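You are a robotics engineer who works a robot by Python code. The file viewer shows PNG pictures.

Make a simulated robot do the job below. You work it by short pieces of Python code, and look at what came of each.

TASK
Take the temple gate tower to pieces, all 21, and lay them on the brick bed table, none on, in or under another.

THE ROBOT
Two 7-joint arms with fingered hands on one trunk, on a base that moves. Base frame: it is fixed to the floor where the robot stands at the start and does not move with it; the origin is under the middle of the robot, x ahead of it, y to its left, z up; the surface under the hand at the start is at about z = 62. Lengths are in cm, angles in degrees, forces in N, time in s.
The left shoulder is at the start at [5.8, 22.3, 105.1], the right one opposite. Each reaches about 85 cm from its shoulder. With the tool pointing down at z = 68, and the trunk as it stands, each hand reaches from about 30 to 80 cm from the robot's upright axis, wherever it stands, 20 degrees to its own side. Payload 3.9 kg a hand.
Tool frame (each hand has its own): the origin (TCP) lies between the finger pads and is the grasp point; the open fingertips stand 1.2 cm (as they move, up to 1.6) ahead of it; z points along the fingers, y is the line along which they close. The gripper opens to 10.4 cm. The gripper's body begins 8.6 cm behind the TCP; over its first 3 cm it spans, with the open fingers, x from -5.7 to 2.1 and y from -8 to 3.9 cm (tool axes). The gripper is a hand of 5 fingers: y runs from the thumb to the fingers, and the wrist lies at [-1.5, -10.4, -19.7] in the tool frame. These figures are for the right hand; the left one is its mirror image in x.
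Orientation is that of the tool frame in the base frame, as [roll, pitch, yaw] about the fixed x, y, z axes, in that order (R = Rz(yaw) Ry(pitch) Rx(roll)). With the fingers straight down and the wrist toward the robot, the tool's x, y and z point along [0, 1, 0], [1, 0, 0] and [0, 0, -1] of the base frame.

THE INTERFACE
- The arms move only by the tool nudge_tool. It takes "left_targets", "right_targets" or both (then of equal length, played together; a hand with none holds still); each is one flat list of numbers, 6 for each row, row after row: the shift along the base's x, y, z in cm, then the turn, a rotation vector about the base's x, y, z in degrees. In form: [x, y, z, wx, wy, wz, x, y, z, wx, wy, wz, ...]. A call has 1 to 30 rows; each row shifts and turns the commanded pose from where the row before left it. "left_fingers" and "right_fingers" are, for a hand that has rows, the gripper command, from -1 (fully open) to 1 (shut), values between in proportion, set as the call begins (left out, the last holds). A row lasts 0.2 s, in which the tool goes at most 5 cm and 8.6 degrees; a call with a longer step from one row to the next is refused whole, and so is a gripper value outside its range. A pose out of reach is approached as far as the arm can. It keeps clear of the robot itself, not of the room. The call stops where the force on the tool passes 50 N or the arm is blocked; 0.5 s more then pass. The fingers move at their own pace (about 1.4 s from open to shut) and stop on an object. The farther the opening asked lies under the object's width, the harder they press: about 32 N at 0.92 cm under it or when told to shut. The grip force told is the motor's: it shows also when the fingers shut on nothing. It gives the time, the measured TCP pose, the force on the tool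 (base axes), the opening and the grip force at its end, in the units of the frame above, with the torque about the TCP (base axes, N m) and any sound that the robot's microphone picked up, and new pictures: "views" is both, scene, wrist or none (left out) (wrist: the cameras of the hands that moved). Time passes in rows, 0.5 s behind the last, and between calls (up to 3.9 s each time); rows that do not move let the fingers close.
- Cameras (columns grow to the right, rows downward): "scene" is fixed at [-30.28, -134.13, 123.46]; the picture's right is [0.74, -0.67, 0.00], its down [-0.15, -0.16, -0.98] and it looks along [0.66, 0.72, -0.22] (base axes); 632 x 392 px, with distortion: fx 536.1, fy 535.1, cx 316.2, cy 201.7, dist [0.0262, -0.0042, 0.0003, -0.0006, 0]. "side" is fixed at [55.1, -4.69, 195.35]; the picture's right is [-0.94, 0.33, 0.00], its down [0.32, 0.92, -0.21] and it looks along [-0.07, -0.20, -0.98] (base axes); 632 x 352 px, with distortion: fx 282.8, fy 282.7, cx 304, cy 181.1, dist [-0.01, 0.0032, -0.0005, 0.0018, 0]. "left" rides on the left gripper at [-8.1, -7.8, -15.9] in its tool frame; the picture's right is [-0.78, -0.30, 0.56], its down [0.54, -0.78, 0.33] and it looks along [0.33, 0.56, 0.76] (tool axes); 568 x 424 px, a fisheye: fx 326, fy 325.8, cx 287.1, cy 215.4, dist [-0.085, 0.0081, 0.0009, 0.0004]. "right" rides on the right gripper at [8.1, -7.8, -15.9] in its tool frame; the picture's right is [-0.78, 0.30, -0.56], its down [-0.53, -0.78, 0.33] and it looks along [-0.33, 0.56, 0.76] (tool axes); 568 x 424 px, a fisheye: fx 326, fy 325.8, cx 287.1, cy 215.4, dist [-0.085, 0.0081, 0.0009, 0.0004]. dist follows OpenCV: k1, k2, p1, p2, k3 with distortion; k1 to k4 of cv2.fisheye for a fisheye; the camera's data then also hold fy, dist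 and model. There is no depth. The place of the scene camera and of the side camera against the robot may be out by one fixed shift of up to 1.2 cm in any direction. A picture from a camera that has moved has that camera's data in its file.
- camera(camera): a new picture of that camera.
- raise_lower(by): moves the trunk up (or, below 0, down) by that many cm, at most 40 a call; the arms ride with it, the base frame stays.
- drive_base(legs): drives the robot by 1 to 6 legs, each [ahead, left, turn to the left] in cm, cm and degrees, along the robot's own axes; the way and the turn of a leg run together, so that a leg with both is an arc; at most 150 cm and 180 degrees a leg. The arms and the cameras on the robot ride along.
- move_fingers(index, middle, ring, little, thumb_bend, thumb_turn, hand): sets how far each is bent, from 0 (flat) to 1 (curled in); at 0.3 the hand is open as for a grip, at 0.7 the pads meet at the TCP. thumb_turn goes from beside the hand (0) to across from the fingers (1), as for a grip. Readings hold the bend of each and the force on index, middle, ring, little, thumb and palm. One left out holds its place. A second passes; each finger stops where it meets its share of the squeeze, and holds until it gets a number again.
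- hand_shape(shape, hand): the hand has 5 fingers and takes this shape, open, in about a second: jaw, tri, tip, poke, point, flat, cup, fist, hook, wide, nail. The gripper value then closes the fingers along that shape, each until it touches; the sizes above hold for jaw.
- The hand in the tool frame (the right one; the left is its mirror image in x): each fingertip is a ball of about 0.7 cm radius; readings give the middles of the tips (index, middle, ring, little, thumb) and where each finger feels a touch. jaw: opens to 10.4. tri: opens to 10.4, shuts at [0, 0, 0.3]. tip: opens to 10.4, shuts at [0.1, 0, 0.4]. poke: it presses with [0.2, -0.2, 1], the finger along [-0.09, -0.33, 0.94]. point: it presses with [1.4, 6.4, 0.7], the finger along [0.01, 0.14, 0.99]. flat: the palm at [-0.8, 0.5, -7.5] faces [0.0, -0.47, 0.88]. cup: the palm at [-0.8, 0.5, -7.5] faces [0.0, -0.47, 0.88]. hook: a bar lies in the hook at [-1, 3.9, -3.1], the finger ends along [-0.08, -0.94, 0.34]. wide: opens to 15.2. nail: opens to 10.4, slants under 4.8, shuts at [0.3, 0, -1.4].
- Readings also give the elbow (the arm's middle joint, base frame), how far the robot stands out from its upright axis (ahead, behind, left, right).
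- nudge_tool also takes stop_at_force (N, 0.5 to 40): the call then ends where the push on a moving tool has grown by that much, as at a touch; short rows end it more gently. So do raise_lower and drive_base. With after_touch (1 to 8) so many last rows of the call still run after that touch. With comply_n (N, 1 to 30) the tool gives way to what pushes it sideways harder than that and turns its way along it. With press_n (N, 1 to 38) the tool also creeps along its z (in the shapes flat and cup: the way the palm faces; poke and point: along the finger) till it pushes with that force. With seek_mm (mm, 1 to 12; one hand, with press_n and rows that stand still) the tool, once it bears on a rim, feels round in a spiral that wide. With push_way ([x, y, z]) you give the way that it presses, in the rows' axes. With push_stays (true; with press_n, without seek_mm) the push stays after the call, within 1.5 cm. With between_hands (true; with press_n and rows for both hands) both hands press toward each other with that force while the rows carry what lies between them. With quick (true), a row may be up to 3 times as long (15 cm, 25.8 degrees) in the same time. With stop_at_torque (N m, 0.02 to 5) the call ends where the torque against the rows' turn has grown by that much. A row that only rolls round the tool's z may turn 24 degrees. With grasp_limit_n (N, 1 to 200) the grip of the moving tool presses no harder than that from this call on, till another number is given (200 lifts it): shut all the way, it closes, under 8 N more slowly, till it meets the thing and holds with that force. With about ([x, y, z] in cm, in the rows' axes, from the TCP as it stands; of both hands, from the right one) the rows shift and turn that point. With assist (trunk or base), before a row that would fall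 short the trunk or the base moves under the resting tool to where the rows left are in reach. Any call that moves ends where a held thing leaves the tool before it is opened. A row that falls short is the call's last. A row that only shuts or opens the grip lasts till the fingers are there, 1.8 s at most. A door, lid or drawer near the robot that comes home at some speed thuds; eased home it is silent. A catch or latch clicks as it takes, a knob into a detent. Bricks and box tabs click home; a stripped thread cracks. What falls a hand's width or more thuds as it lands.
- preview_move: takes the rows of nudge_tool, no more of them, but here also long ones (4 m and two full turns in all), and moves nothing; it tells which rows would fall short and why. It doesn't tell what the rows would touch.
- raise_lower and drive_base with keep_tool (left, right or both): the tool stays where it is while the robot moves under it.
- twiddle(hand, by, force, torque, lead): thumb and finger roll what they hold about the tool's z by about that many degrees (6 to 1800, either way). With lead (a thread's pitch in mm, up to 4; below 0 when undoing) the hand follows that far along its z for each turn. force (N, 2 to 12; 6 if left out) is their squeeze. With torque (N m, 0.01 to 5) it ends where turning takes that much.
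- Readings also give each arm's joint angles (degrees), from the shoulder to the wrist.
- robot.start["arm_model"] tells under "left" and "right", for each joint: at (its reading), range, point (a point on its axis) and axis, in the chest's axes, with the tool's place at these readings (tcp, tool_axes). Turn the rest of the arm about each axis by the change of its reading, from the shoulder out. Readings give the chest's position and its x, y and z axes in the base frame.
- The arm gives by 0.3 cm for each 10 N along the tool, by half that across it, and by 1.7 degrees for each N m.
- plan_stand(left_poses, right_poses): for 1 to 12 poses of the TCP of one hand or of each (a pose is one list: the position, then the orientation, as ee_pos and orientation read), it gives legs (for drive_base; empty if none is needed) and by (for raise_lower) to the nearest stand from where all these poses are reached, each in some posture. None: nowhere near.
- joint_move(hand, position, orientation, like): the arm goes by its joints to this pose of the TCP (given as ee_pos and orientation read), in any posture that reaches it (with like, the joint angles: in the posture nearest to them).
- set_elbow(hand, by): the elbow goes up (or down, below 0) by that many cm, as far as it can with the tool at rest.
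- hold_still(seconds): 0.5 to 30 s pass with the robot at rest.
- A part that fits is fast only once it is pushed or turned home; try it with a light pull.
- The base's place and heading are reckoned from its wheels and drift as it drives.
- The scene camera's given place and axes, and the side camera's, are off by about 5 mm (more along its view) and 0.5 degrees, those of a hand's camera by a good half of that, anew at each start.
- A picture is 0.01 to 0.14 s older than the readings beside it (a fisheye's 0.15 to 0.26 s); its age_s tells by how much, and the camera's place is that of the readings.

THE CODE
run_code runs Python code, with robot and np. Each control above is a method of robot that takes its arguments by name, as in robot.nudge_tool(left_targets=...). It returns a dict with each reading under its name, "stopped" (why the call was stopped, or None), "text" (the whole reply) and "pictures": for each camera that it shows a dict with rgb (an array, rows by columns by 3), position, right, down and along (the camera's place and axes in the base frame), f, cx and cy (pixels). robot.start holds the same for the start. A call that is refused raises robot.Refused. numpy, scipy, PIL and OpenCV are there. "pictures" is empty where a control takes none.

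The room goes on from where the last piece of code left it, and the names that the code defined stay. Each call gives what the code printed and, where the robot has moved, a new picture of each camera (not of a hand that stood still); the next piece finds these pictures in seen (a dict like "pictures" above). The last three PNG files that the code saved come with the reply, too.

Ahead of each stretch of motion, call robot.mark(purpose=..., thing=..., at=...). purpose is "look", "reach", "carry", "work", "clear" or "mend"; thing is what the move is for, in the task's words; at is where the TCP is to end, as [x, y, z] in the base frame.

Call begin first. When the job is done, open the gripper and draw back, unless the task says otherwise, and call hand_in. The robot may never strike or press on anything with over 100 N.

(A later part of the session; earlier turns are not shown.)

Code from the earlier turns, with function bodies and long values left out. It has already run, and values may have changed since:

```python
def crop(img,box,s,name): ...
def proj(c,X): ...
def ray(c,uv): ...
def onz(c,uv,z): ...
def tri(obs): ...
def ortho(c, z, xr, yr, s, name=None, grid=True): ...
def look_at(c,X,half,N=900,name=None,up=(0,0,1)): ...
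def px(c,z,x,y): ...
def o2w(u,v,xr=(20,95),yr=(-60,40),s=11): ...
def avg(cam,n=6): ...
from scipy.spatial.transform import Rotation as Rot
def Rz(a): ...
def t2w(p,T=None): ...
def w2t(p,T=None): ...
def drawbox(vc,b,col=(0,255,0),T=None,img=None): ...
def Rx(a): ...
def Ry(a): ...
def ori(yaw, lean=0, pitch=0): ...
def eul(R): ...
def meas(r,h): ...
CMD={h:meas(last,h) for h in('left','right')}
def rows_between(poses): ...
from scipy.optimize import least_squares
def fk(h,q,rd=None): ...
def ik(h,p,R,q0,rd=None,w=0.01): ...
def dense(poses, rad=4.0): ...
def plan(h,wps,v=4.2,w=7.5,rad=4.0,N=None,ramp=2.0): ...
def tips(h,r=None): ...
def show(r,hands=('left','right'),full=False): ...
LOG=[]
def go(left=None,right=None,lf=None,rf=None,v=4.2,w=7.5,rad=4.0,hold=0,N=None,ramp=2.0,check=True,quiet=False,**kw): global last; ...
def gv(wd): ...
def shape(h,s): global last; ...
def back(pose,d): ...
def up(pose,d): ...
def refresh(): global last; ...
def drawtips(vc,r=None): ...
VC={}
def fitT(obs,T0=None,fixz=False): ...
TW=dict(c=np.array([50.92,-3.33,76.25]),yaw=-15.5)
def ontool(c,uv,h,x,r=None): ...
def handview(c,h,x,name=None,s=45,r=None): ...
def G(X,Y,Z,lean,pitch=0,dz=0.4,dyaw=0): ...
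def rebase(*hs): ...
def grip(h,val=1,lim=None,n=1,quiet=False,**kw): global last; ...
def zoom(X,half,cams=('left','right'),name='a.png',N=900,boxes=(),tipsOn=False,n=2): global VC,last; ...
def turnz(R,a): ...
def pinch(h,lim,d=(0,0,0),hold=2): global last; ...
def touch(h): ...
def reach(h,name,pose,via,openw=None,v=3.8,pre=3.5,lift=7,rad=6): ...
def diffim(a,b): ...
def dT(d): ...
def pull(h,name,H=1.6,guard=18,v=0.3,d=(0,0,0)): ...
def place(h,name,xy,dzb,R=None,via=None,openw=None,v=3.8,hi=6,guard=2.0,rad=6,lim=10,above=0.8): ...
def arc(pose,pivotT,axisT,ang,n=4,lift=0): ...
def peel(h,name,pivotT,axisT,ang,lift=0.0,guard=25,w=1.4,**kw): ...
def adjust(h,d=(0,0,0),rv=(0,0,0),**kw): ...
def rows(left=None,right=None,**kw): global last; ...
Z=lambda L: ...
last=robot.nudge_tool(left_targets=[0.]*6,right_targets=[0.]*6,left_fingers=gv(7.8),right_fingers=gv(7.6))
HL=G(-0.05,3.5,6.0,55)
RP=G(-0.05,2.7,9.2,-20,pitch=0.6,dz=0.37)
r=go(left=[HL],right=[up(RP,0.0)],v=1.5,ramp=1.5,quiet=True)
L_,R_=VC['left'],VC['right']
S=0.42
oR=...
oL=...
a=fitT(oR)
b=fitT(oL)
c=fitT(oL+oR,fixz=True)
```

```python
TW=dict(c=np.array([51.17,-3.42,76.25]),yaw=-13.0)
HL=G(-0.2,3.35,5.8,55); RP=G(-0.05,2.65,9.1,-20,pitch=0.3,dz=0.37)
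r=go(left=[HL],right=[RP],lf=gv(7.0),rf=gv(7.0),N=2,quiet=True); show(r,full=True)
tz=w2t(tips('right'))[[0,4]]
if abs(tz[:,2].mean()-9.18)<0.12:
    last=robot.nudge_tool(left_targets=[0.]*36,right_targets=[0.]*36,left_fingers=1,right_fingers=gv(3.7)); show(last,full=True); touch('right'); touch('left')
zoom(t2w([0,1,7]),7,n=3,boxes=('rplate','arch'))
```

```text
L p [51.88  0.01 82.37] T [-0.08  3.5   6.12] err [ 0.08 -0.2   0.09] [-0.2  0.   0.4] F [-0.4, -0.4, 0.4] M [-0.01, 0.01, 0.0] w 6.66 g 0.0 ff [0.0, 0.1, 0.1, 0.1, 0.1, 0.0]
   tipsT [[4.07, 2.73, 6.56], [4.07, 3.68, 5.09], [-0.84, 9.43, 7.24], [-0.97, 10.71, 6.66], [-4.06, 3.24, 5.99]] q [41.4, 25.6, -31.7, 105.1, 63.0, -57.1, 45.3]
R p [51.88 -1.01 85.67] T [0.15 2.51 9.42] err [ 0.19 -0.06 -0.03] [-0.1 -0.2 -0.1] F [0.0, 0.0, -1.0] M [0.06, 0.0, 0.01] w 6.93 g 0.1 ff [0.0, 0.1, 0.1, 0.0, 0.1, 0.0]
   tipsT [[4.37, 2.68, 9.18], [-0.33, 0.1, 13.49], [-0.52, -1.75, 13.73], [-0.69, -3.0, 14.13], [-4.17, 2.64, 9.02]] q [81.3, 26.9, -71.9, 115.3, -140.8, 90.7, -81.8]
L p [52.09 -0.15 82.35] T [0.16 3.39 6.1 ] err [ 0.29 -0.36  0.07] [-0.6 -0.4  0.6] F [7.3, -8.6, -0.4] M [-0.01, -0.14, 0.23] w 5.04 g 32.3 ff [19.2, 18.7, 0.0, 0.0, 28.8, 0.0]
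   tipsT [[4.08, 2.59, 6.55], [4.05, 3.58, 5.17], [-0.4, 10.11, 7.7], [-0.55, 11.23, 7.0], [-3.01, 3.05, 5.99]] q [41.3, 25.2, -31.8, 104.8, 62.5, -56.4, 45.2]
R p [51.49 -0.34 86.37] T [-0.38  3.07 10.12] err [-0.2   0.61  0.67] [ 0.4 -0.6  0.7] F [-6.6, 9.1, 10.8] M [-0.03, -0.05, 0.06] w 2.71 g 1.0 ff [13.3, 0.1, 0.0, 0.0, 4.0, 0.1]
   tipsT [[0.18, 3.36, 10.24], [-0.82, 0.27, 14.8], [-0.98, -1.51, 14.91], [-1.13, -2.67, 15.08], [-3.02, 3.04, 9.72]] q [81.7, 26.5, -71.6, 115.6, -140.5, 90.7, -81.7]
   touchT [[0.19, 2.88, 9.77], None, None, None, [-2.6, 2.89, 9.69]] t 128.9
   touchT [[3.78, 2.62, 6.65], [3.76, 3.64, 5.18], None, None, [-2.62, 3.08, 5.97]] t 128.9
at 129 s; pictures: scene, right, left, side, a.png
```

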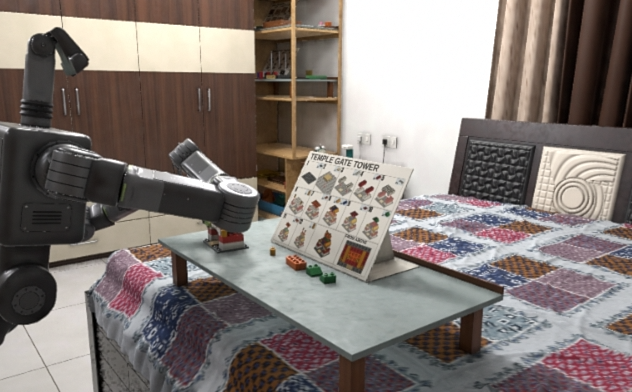

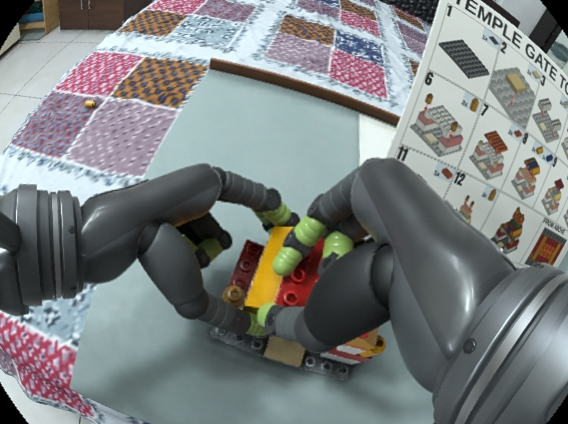

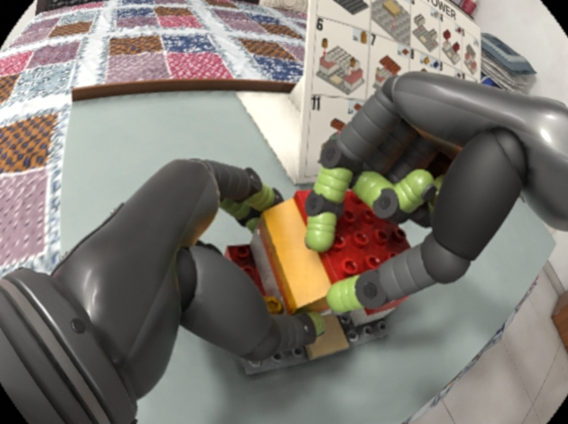

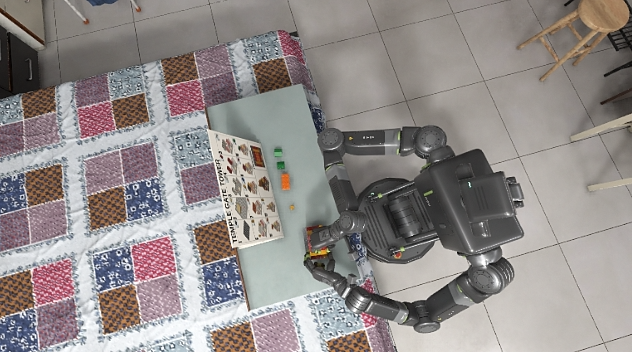

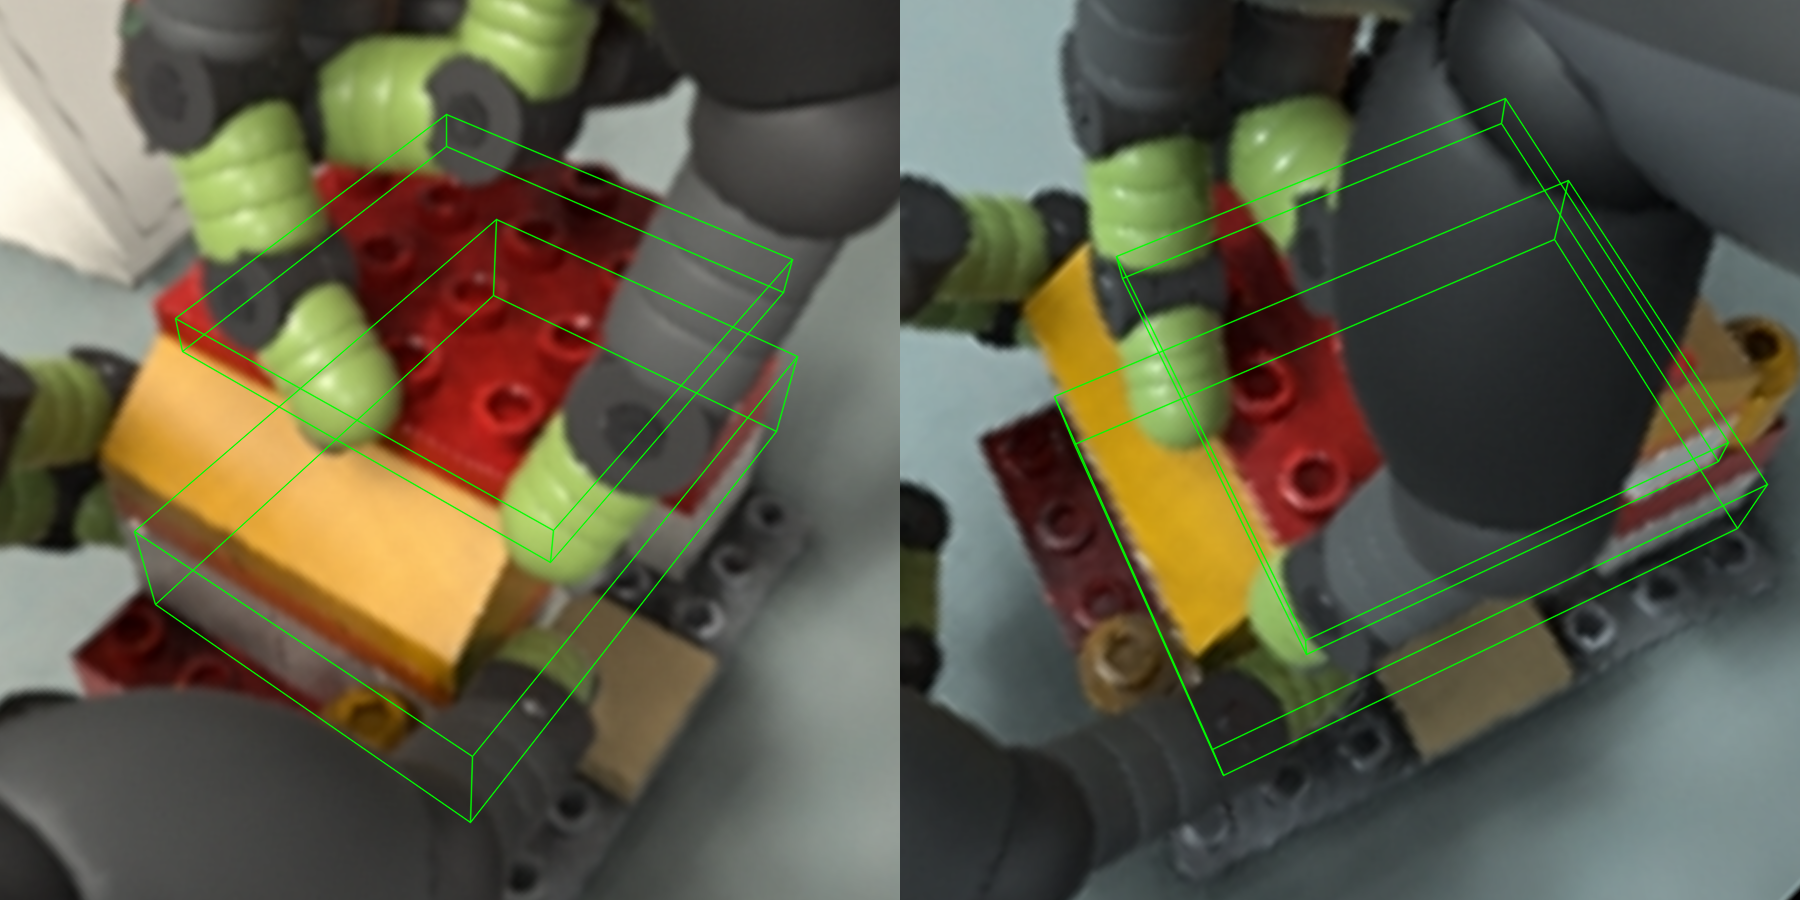

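```python
robot.mark(purpose='mend',thing='red plate',at=(CMD['right'][0]+[0,0,1.8]).tolist())
r=adjust('right',(-0.1,0.3,1.8),v=1.0,ramp=1,quiet=True); show(r,full=True)
r=grip('right',gv(7.6),quiet=True); show(r,full=True); touch('left')
zoom(t2w([0,1,7]),7,n=3,boxes=('rplate','arch'))
```

```text
STOPPED: stopped in row 3 (right hand): the held thing left the tool; the commanded pose is now the measured one
R p [51.63 -0.56 87.59] T [-0.2   2.89 11.34] err [0. 0. 0.] [0. 0. 0.] F [-0.2, 0.8, 0.2] M [-0.04, -0.02, 0.02] w 3.66 g 0.1 ff [0.1, 0.1, 0.1, 0.1, 0.0, 0.0]
STOPPED: stopped in row 3 (right hand): the held thing left the tool; the commanded pose is now the measured one
L p [52.    0.03 82.35] T [0.03 3.55 6.1 ] err [ 0.2  -0.18  0.07] [-0.5  0.1  0.3] F [-0.5, -0.4, -0.2] M [0.0, 0.02, -0.01] w 4.87 g 31.9 ff [15.9, 15.5, 0.0, 0.1, 31.3, 0.0]
   tipsT [[3.62, 2.75, 6.58], [3.75, 3.69, 5.27], [-0.47, 10.27, 7.71], [-0.49, 11.43, 7.03], [-3.47, 3.29, 5.92]] q [41.4, 25.6, -31.6, 105.0, 63.2, -57.0, 45.1]
R p [51.63 -0.56 87.59] T [-0.2   2.89 11.34] err [0. 0. 0.] [0. 0. 0.] F [-0.2, 0.8, 0.2] M [-0.04, -0.02, 0.02] w 3.66 g 0.1 ff [0.1, 0.1, 0.1, 0.1, 0.0, 0.0]
   tipsT [[2.42, 3.05, 10.96], [-0.66, 0.44, 15.41], [-0.94, -1.39, 15.72], [-1.09, -2.61, 15.93], [-2.86, 2.97, 11.0]] q [83.3, 25.9, -70.7, 115.1, -138.7, 92.5, -81.9]
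L p [52.    0.04 82.35] T [0.03 3.56 6.1 ] err [ 0.2  -0.17  0.07] [-0.5  0.   0.4] F [-0.3, -0.5, 0.0] M [0.0, 0.06, 0.0] w 4.88 g 32.3 ff [15.9, 15.6, 0.0, 0.0, 31.2, 0.1]
   tipsT [[3.61, 2.76, 6.59], [3.75, 3.7, 5.28], [-0.49, 10.28, 7.71], [-0.5, 11.44, 7.03], [-3.47, 3.29, 5.91]] q [41.4, 25.6, -31.6, 105.0, 63.2, -56.9, 45.1]
R p [51.63 -0.56 87.58] T [-0.2   2.89 11.33] err [ 0.    0.   -0.01] [0. 0. 0.] F [0.0, -0.7, -0.9] M [0.04, -0.01, -0.02] w 7.59 g 0.0 ff [0.1, 0.1, 0.0, 0.0, 0.0, 0.1]
   tipsT [[4.33, 3.04, 10.92], [-0.66, 0.44, 15.4], [-0.94, -1.39, 15.71], [-1.09, -2.61, 15.92], [-4.85, 2.98, 10.97]] q [83.3, 25.9, -70.7, 115.1, -138.7, 92.5, -81.9]
   touchT [[3.24, 2.86, 6.57], [3.41, 3.73, 5.2], None, None, [-3.06, 3.28, 5.85]] t 131.2
at 131 s; pictures: scene, right, side, a.png
```

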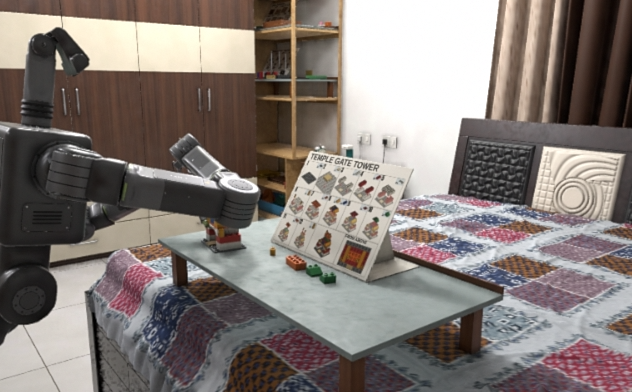

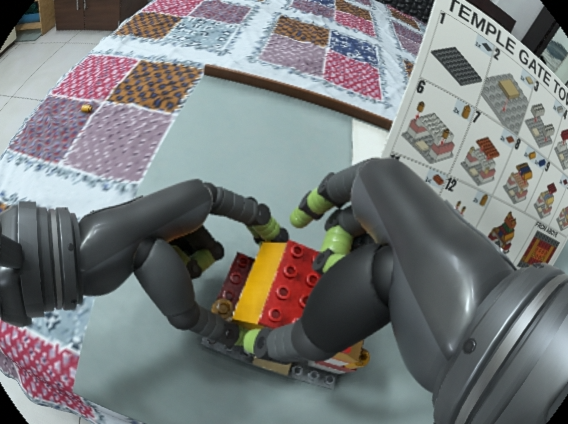

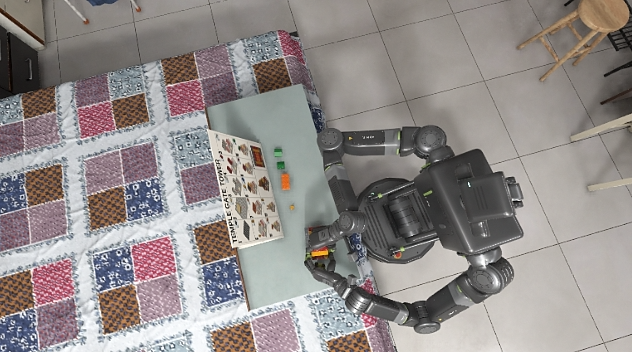

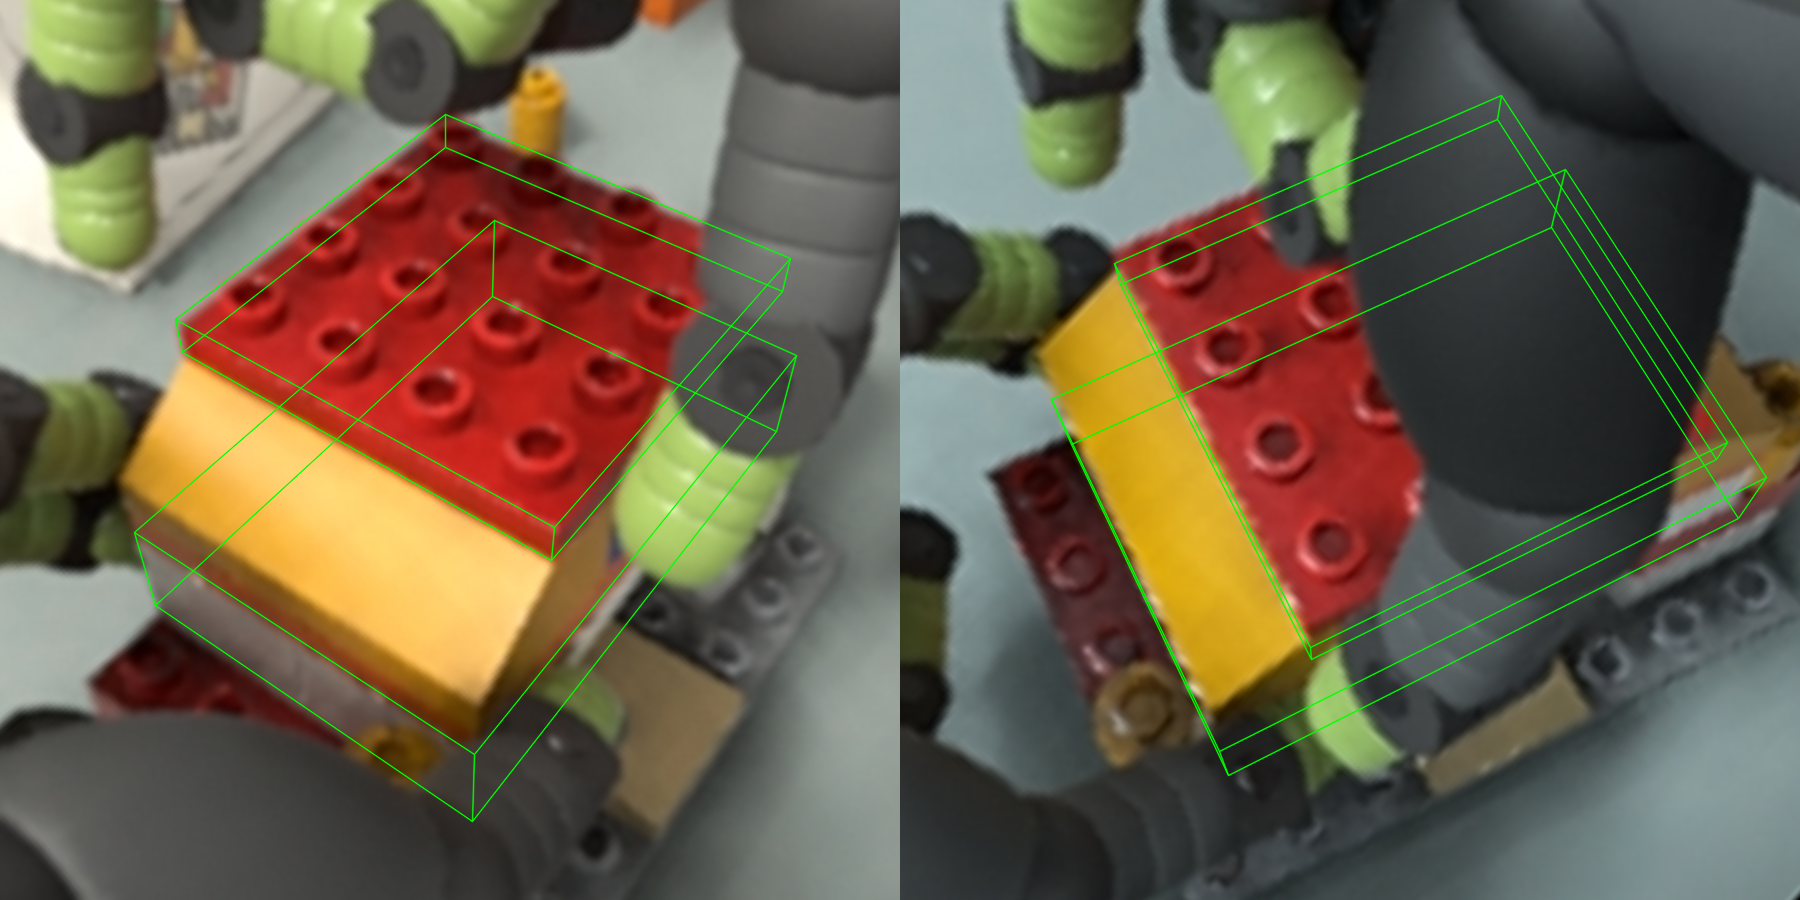

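```python
RP=G(0.1,2.15,9.12,-20,pitch=0.0,dz=0.37)
r=go(right=[RP],rf=gv(7.0),v=1.0,ramp=1.5,quiet=True); show(r,('right',),True)
tz=w2t(tips('right'))[[0,4]]; print(tz)
```

```text
R p [51.8  -1.58 85.64] T [0.2  1.93 9.39] err [ 0.08 -0.11 -0.08] [ 0.2 -0.  -0.1] F [0.4, 0.2, 0.1] M [-0.03, -0.03, -0.02] w 7.31 g 0.0 ff [0.0, 0.0, 0.0, 0.0, 0.1, 0.0]
   tipsT [[4.41, 2.03, 8.99], [-0.22, -0.53, 13.46], [-0.55, -2.34, 13.68], [-0.61, -3.55, 13.88], [-4.26, 2.08, 9.19]] q [81.2, 28.1, -71.6, 115.5, -140.0, 89.9, -82.1]
[[ 4.41  2.03  8.99]
 [-4.26  2.08  9.19]]
at 133 s; pictures: scene, right, side
```

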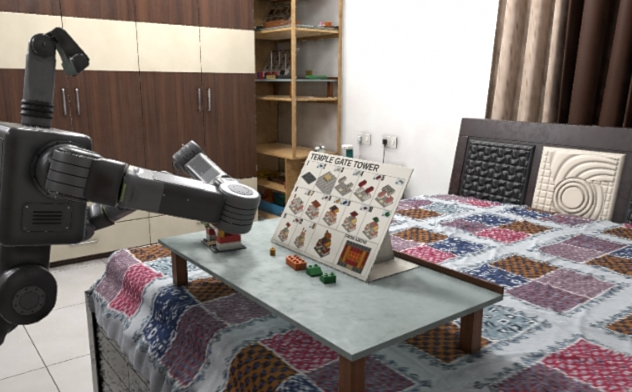

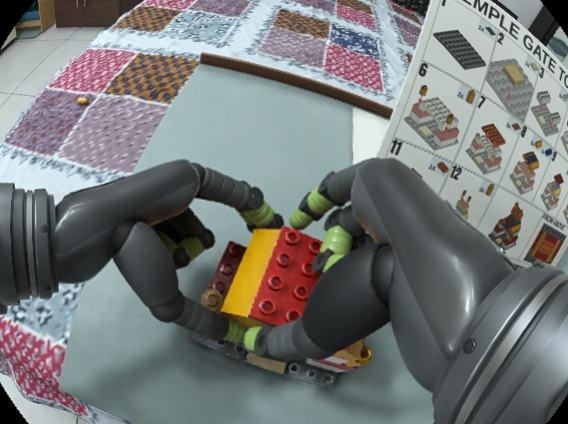

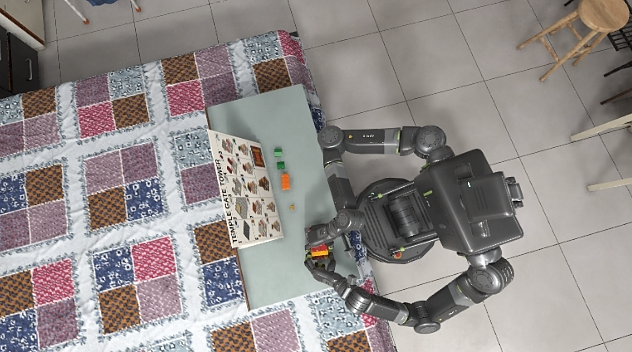

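```python
r=adjust('right',(0,0.28,0.14),(0,-0.9,0),N=1,ramp=0.2,hold=4,rf=gv(5.2),quiet=True); show(r,('right',),True); touch('right')
def touchT(h):
    p,R=meas(last,h); t=last.get(h+'_touch') or [None]*5
    return [None if x is None else w2t(R@np.array(x)+p) for x in t]
t=touchT('right')
if t[0] is not None and t[4] is not None and all(9.05<x[2]<9.4 and x[1]<2.6 for x in (t[0],t[4])):
    r=grip('right',gv(3.8),n=3,quiet=True); show(r,full=True); touch('right')
zoom(t2w([0,1,7]),7,n=2)
```

```text
R p [51.87 -1.21 85.82] T [0.18 2.31 9.57] err [ 0.08 -0.01 -0.04] [ 0.2 -0.1 -0.3] F [-0.7, 0.7, 0.9] M [0.01, -0.05, 0.07] w 5.17 g 16.5 ff [25.0, 0.0, 0.0, 0.0, 25.6, 0.0]
   tipsT [[3.58, 2.45, 9.22], [-0.21, -0.41, 14.21], [-0.67, -2.06, 14.36], [-0.61, -3.35, 14.55], [-3.48, 2.44, 9.25]] q [81.4, 27.4, -72.0, 115.6, -141.1, 90.4, -81.6]
   touchT [[3.22, 2.43, 9.27], None, None, None, [-3.15, 2.36, 9.13]] t 134.1
L p [52.05  0.05 82.38] T [0.08 3.58 6.13] err [ 0.25 -0.16  0.1 ] [-0.5 -0.4  0.1] F [2.3, -0.9, 0.3] M [-0.07, -0.19, -0.11] w 4.9 g 31.7 ff [17.0, 16.6, 0.0, 0.1, 31.1, 0.1]
   tipsT [[3.74, 2.75, 6.55], [3.77, 3.85, 5.14], [-0.42, 10.3, 7.75], [-0.43, 11.46, 7.07], [-3.35, 3.31, 5.98]] q [41.3, 25.6, -31.6, 104.9, 63.3, -56.6, 44.6]
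R p [51.84 -1.16 85.83] T [0.14 2.35 9.58] err [ 0.05  0.04 -0.03] [ 0.1 -0.1  0.2] F [-2.4, 0.9, 1.2] M [0.0, 0.05, 0.16] w 4.82 g 32.6 ff [30.6, 0.0, 0.1, 0.0, 32.3, 0.0]
   tipsT [[3.66, 2.6, 9.29], [-0.17, -0.43, 14.67], [-0.45, -2.16, 14.81], [-0.51, -3.56, 14.88], [-3.44, 2.4, 9.23]] q [81.4, 27.5, -72.0, 115.6, -140.9, 90.0, -82.0]
   touchT [[3.3, 2.5, 9.25], None, None, None, [-3.0, 2.48, 9.28]] t 135.4
at 135 s; pictures: scene, right, side, a.png
```

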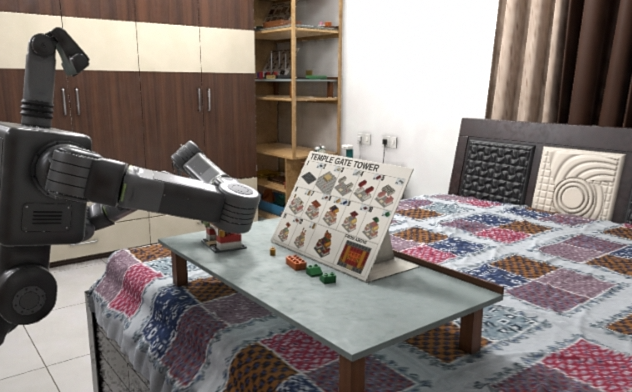

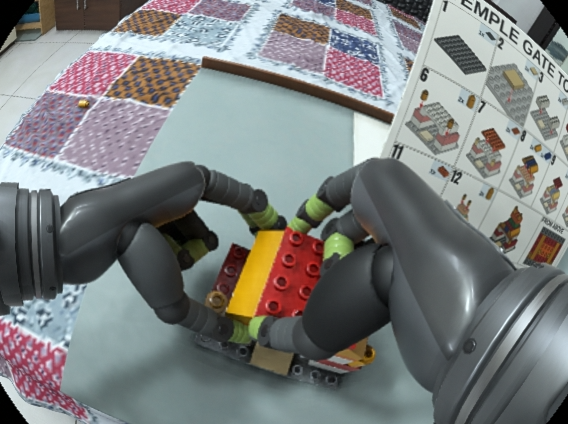

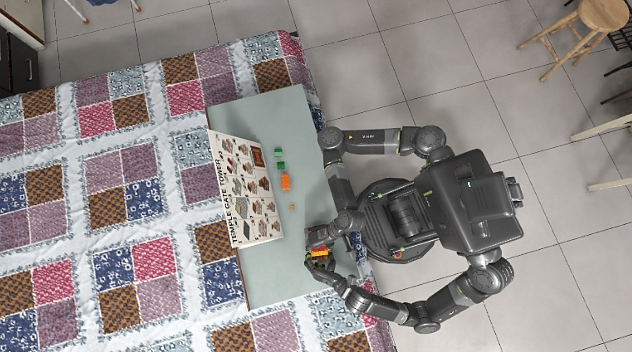

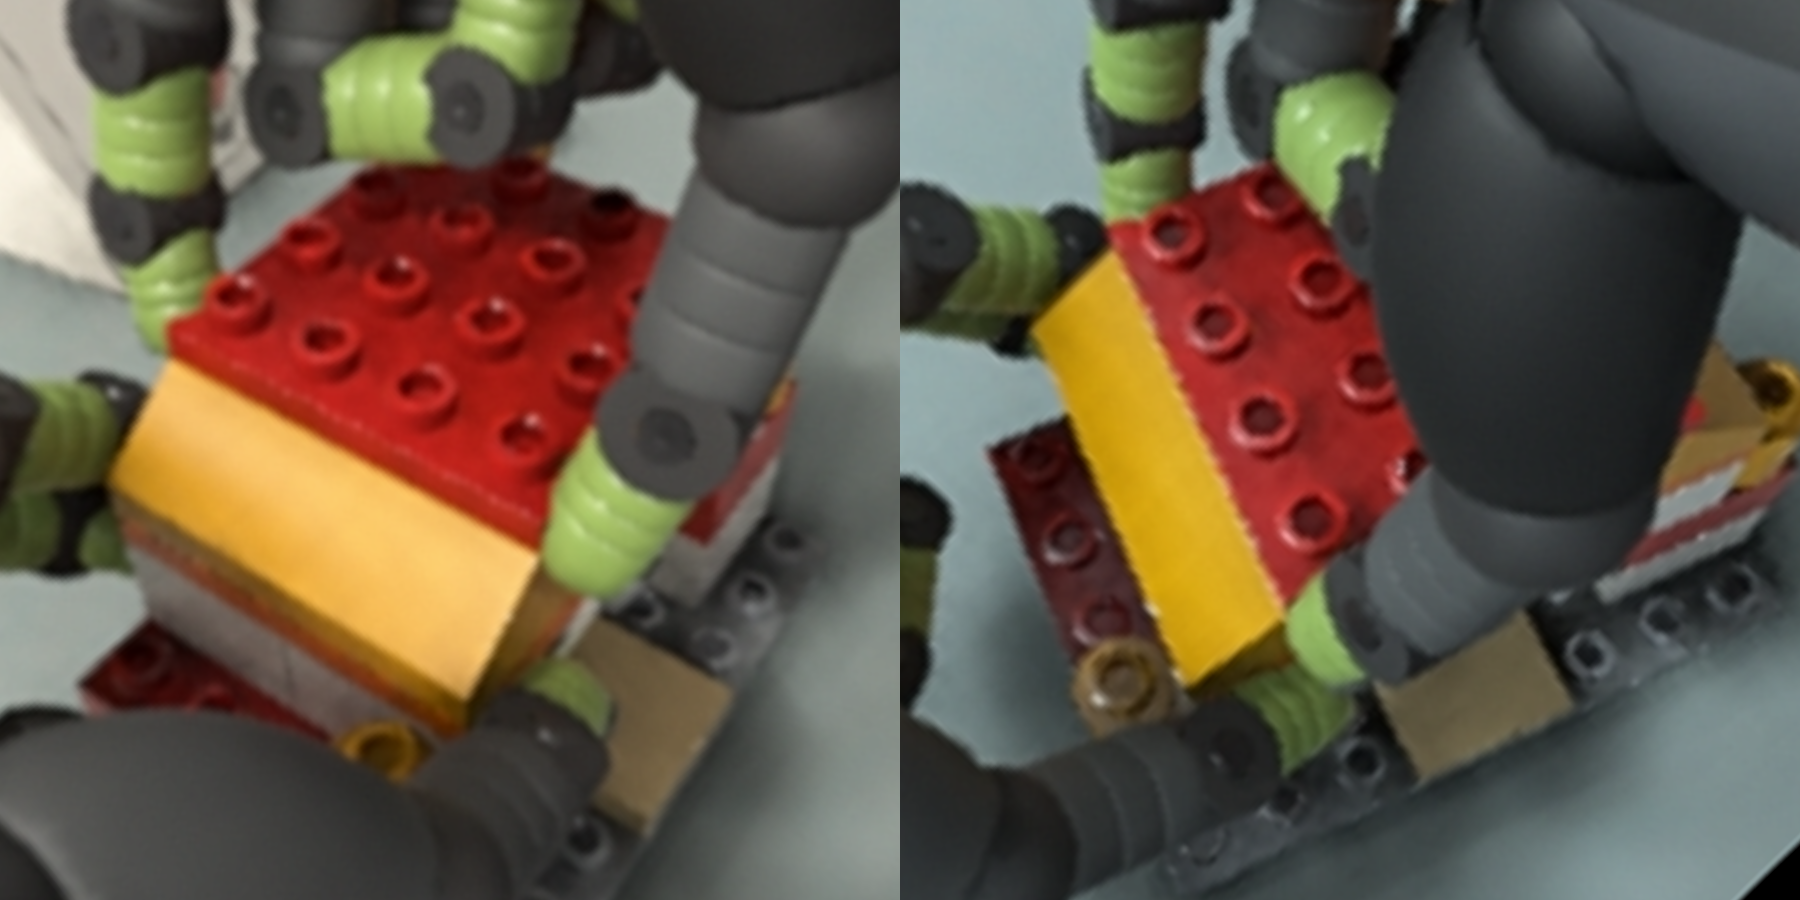

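```python
robot.mark(purpose='work',thing='red plate',at=(CMD['right'][0]+[0,0,1.3]).tolist())
r=rows(Z([-.4,-.4,-.3,-.2,0,0]),Z([0,.15,.3,.35,.3,.15]))
zoom(t2w([0,1,7]),7,n=2)
```

```text
STOPPED: stopped in row 6 (right hand): the held thing left the tool; the commanded pose is now the measured one
L p [52.24 -0.07 82.05] T [0.29 3.5  5.8 ] err [0. 0. 0.] [0. 0. 0.] F [1.4, -2.1, 3.8] M [0.03, 0.27, 0.11] w 4.89 g 32.0 ff [17.8, 16.0, 0.0, 0.0, 31.9, 0.0]
   tipsT [[3.99, 2.73, 6.31], [3.93, 3.72, 4.84], [-0.27, 10.24, 7.31], [-0.29, 11.39, 6.61], [-3.22, 3.06, 5.88]] q [40.7, 25.3, -31.4, 104.1, 63.7, -55.6, 44.0]
R p [51.43 -0.78 87.34] T [-0.34  2.63 11.09] err [0. 0. 0.] [0. 0. 0.] F [0.0, 1.0, 0.5] M [0.0, -0.04, 0.04] w 3.39 g 0.0 ff [1.6, 0.0, 0.0, 0.0, 0.1, 0.1]
   tipsT [[2.17, 2.92, 10.81], [-0.73, 0.12, 15.29], [-1.07, -1.77, 15.73], [-1.16, -2.97, 15.75], [-3.37, 2.69, 10.75]] q [82.8, 26.9, -71.0, 116.4, -139.5, 91.3, -81.7]
   touchT [[2.59, 2.57, 10.15], None, None, None, None] t 137.5
   touchT [[3.61, 2.73, 6.36], [3.6, 3.66, 4.88], None, None, [-2.74, 3.1, 5.9]] t 137.5
None None
at 138 s; pictures: scene, right, left, side, a.png
```

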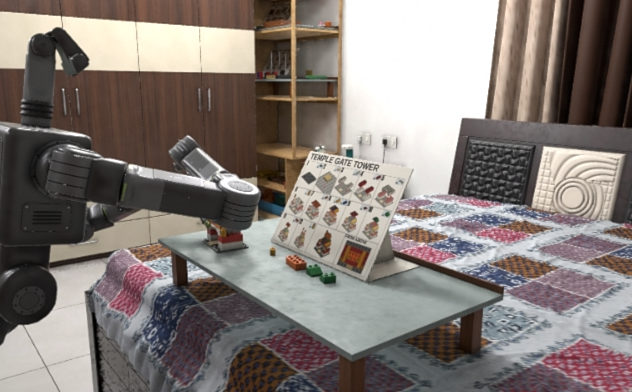

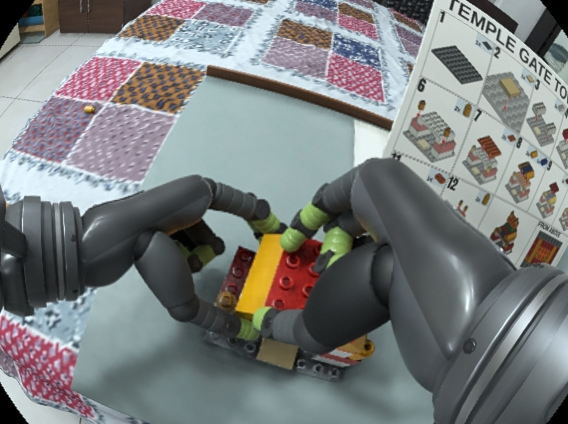

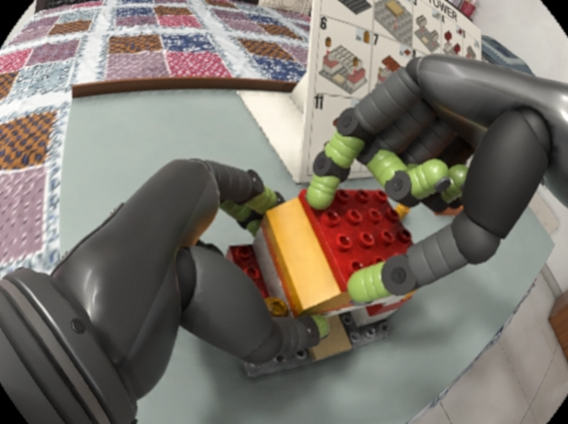

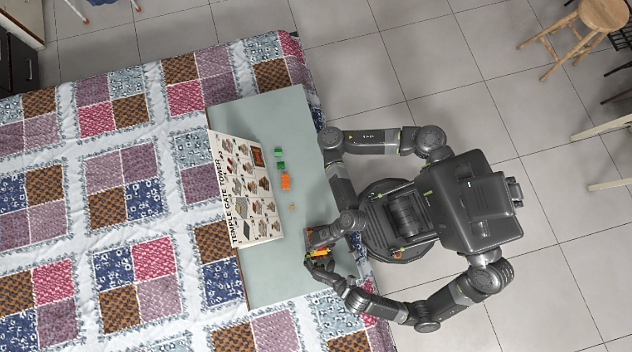

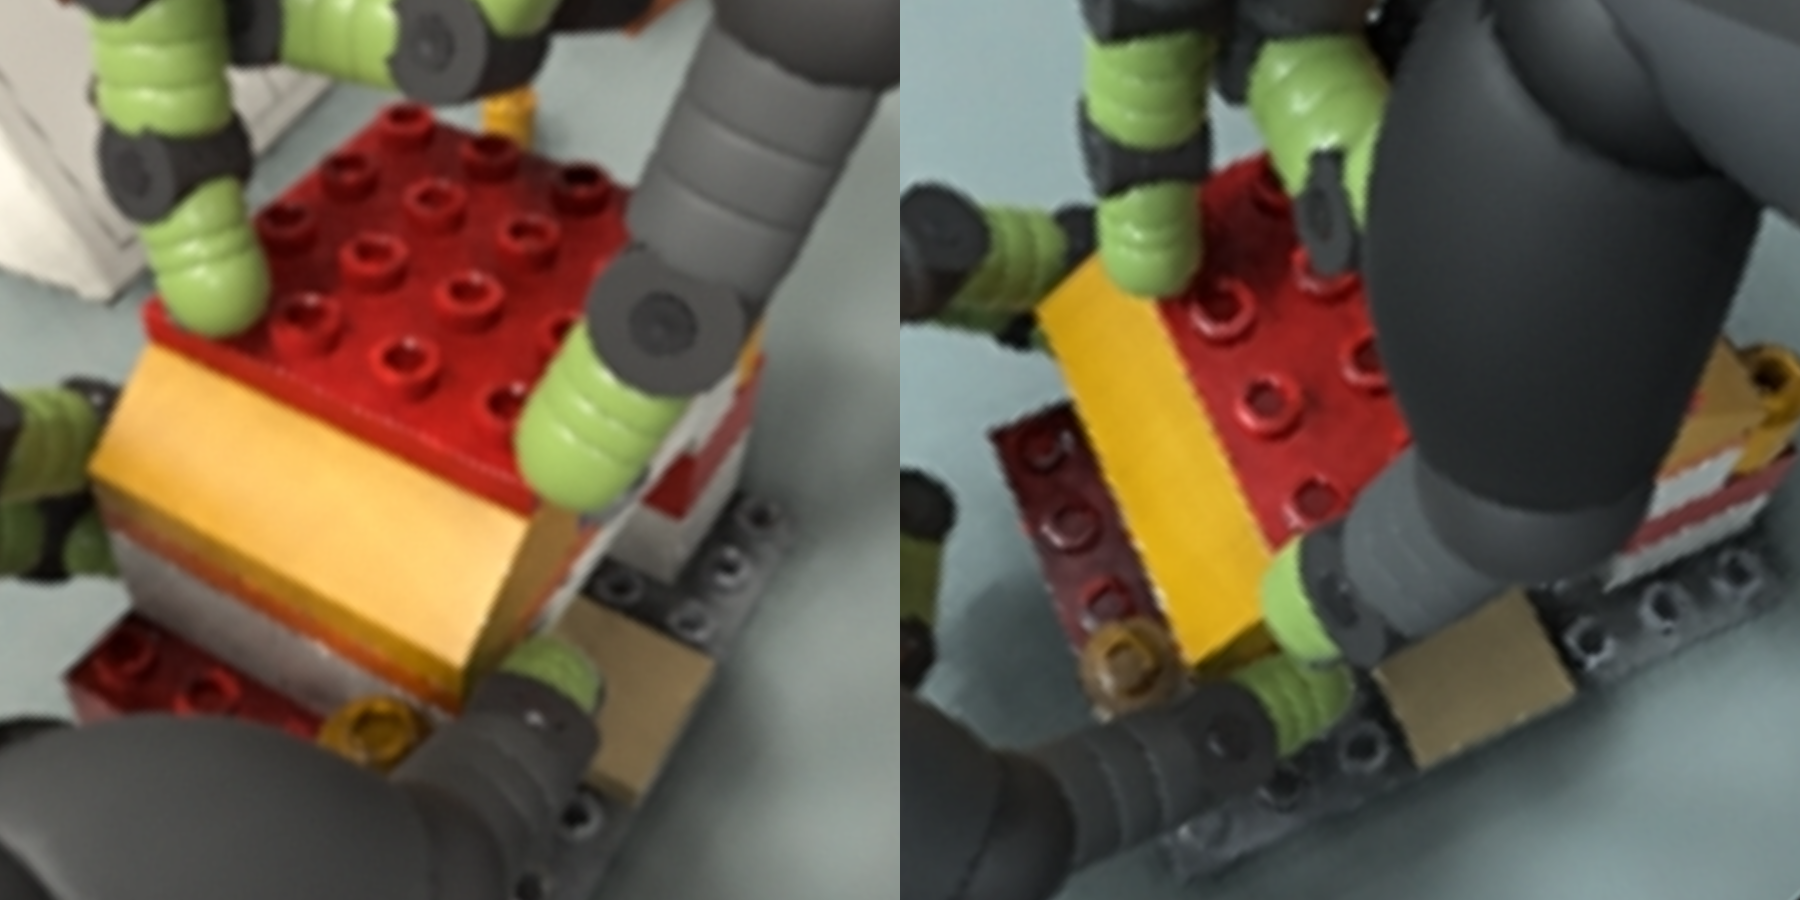

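```python
robot.mark(purpose='mend',thing='red plate',at=RP[0].tolist())
r=adjust('right',(0.3,0,0.35),rf=gv(7.8),N=1,ramp=0.2,hold=3,quiet=True); show(r,full=True); touch('left')
zoom(t2w([0,1,7]),7,n=3,boxes=('rplate','arch'))
```

```text
L p [52.17 -0.13 82.07] T [0.23 3.43 5.82] err [-0.07 -0.06  0.02] [ 0.2 -0.  -0.2] F [0.7, -1.6, 4.3] M [0.03, 0.27, 0.08] w 4.86 g 32.2 ff [16.9, 16.0, 0.0, 0.0, 32.5, 0.0]
   tipsT [[3.93, 2.64, 6.32], [3.88, 3.64, 4.86], [-0.3, 10.16, 7.36], [-0.32, 11.32, 6.66], [-3.35, 3.07, 5.82]] q [40.8, 25.3, -31.4, 104.1, 63.6, -55.8, 44.1]
R p [51.76 -0.88 87.46] T [ 0.    2.61 11.21] err [ 0.04 -0.03 -0.23] [-0.2  0.1 -0.1] F [0.3, 0.6, -0.1] M [-0.01, 0.01, 0.01] w 8.12 g 0.0 ff [0.0, 0.0, 0.0, 0.0, 0.0, 0.0]
   tipsT [[4.95, 2.77, 10.86], [-0.42, 0.19, 15.26], [-0.75, -1.71, 15.54], [-0.91, -2.97, 15.75], [-4.72, 2.68, 10.85]] q [83.1, 27.2, -70.8, 115.8, -138.9, 91.1, -82.3]
   touchT [[3.52, 2.55, 6.39], [3.58, 3.6, 4.84], None, None, [-2.79, 3.08, 5.83]] t 138.5
at 139 s; pictures: scene, right, side, a.png
```

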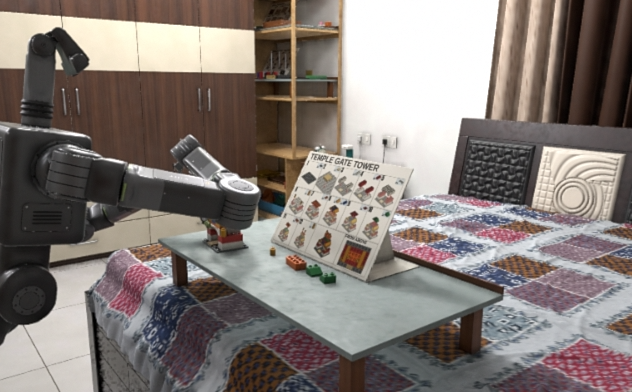

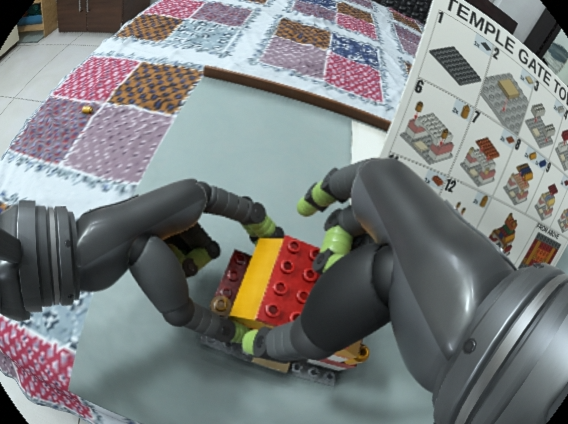

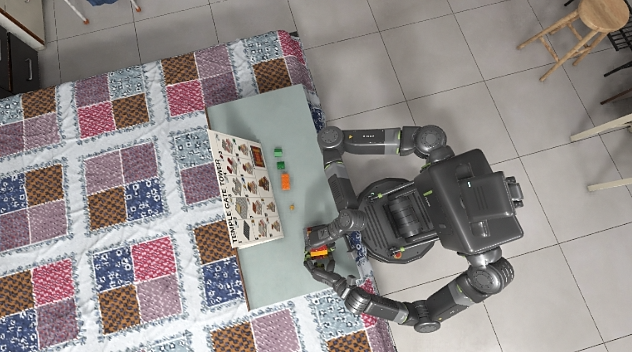

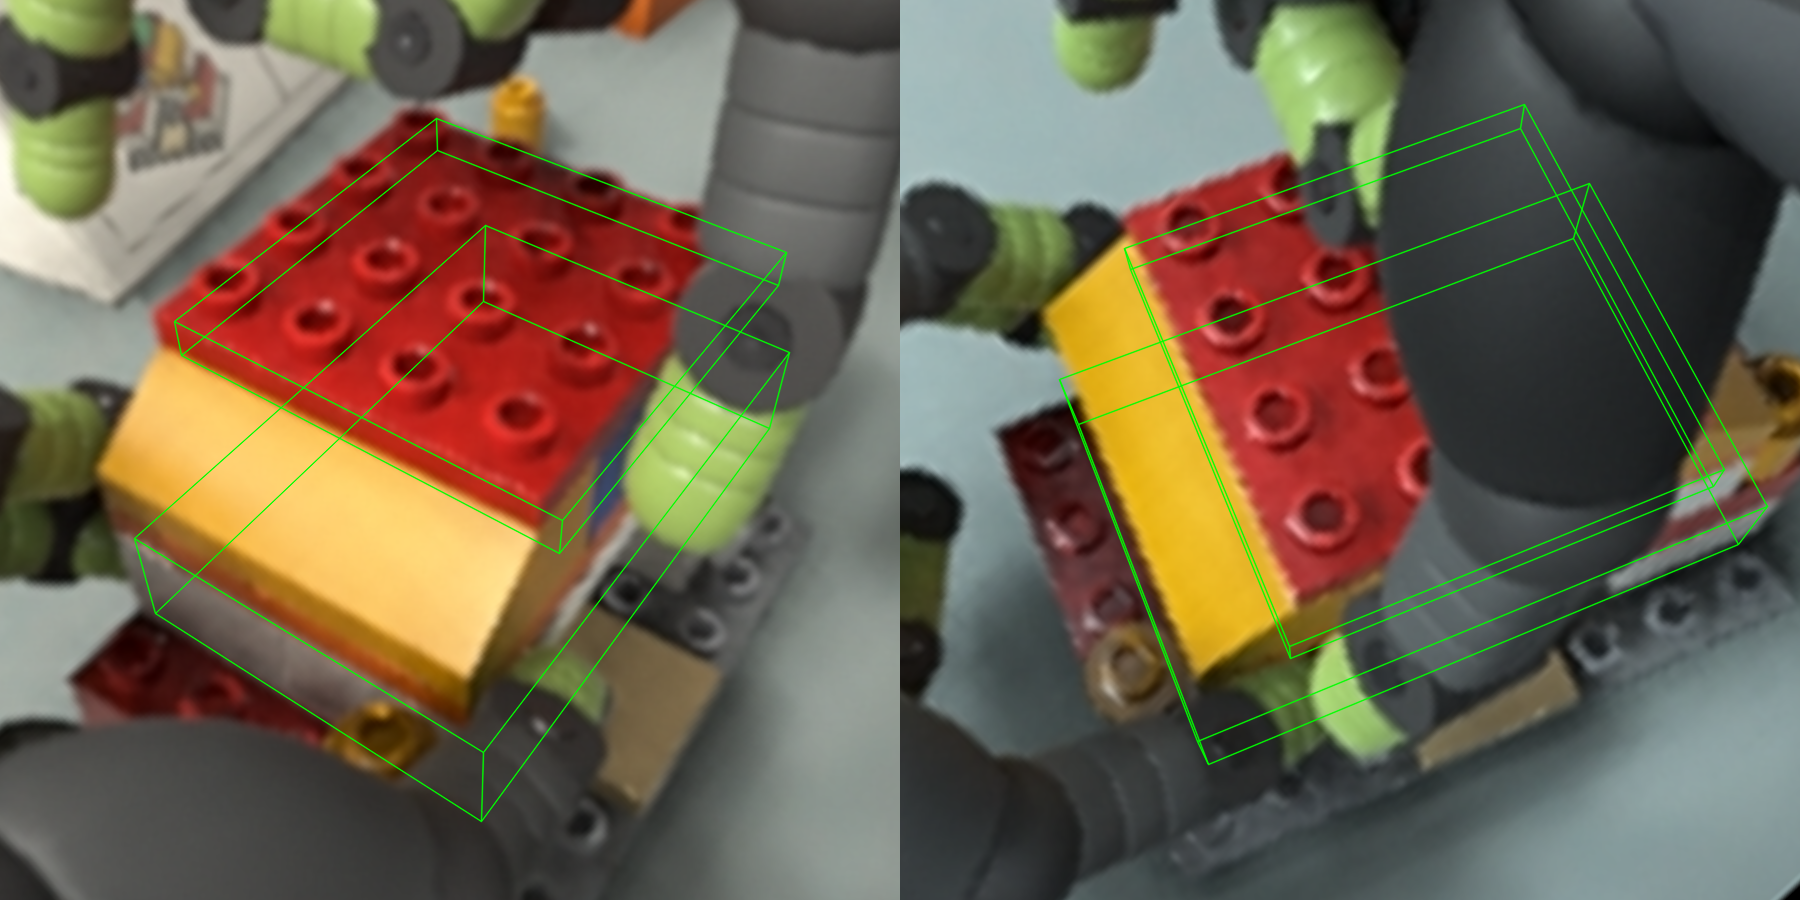

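```python
def fit6(obs):
    def f(x):
        Rm=Rz(TW['yaw'])@Rot.from_rotvec(x[3:],degrees=True).as_matrix()
        return np.concatenate([proj(c,Rm@np.array(p,float)+t2w(x[:3]))[0]-uv for c,p,uv in obs])
    s=least_squares(f,np.zeros(6)); print('dT',s.x[:3],'rot',s.x[3:],'rms',np.sqrt(np.mean(s.fun**2)).round(1)); return s.x
L_,R_=VC['left'],VC['right']
oR=[(R_,p,(u-900,v)) for p,(u,v) in [((2.4,2.4,9.6+S),(1189,222)),((.8,2.4,9.6+S),(1233,313)),((-.8,2.4,9.6+S),(1277,411)),((-2.4,2.4,9.6+S),(1323,514)),((-.8,.8,9.6+S),(1382,369)),((.8,.8,9.6+S),(1335,272)),((-2.4,5.6,6.4+S),(1129,663)),((-4,-2.4,.64+S),(1596,644)),((-4,-4,.64+S),(1669,608)),((-4,-5.6,.64+S),(1745,577)),((2.4,5.6,4.48+S),(1045,447)),((.8,5.6,4.48+S),(1072,524))]]
oL=[(L_,p,uv) for p,uv in [((2.4,2.4,9.6+S),(226,279)),((.8,2.4,9.6+S),(317,320)),((-.8,2.4,9.6+S),(413,365)),((-2.4,2.4,9.6+S),(518,412)),((.8,.8,9.6+S),(384,258)),((-.8,.8,9.6+S),(478,297)),((-2.4,.8,9.6+S),(582,342)),((-.8,-.8,9.6+S),(540,240)),((-2.4,-.8,9.6+S),(638,279)),((.8,-.8,9.6+S),(447,202)),((2.4,5.6,4.48+S),(130,657)),((.8,5.6,4.48+S),(213,696)),((-4.8,-1.6,1.28),(722,672)),((-4,-2.4,.64+S),(704,627)),((-4,-4,.64+S),(741,574)),((-4,2.4,.64+S),(585,823))]]
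fit6(oR);fit6(oL);fit6(oL+oR)
```

```text
dT [ 0.71 -0.18 -0.07] rot [ 0.2  -0.15  1.64] rms 1.9
dT [0.32 0.12 0.14] rot [0.09 0.43 1.48] rms 2.0
dT [ 0.55 -0.13 -0.2 ] rot [0.49 0.63 1.53] rms 5.4
at 139 s; pictures: none, as the robot has not moved
```

```python
TW=dict(c=t2w([0.4,-0.05,0]),yaw=-11.5)
RP=G(-0.05,2.35,9.15,-17,pitch=0.7,dz=0.37)
r=go(right=[RP],rf=gv(7.0),v=1.0,ramp=1.5,quiet=True); show(r,('right',),True)
```

```text
R p [51.94 -1.34 85.51] T [-0.06  2.25  9.26] err [-0.    0.01 -0.24] [ 0.   0.  -0.2] F [0.7, 0.5, 0.0] M [0.01, 0.01, -0.01] w 7.1 g 0.1 ff [0.0, 0.0, 0.0, 0.0, 0.0, 0.0]
   tipsT [[4.24, 2.29, 8.9], [-0.5, 0.09, 13.44], [-0.81, -1.7, 13.77], [-0.93, -3.01, 14.16], [-4.39, 2.35, 8.89]] q [82.8, 26.6, -73.1, 114.0, -139.5, 91.2, -84.1]
at 140 s; pictures: scene, right, side
```

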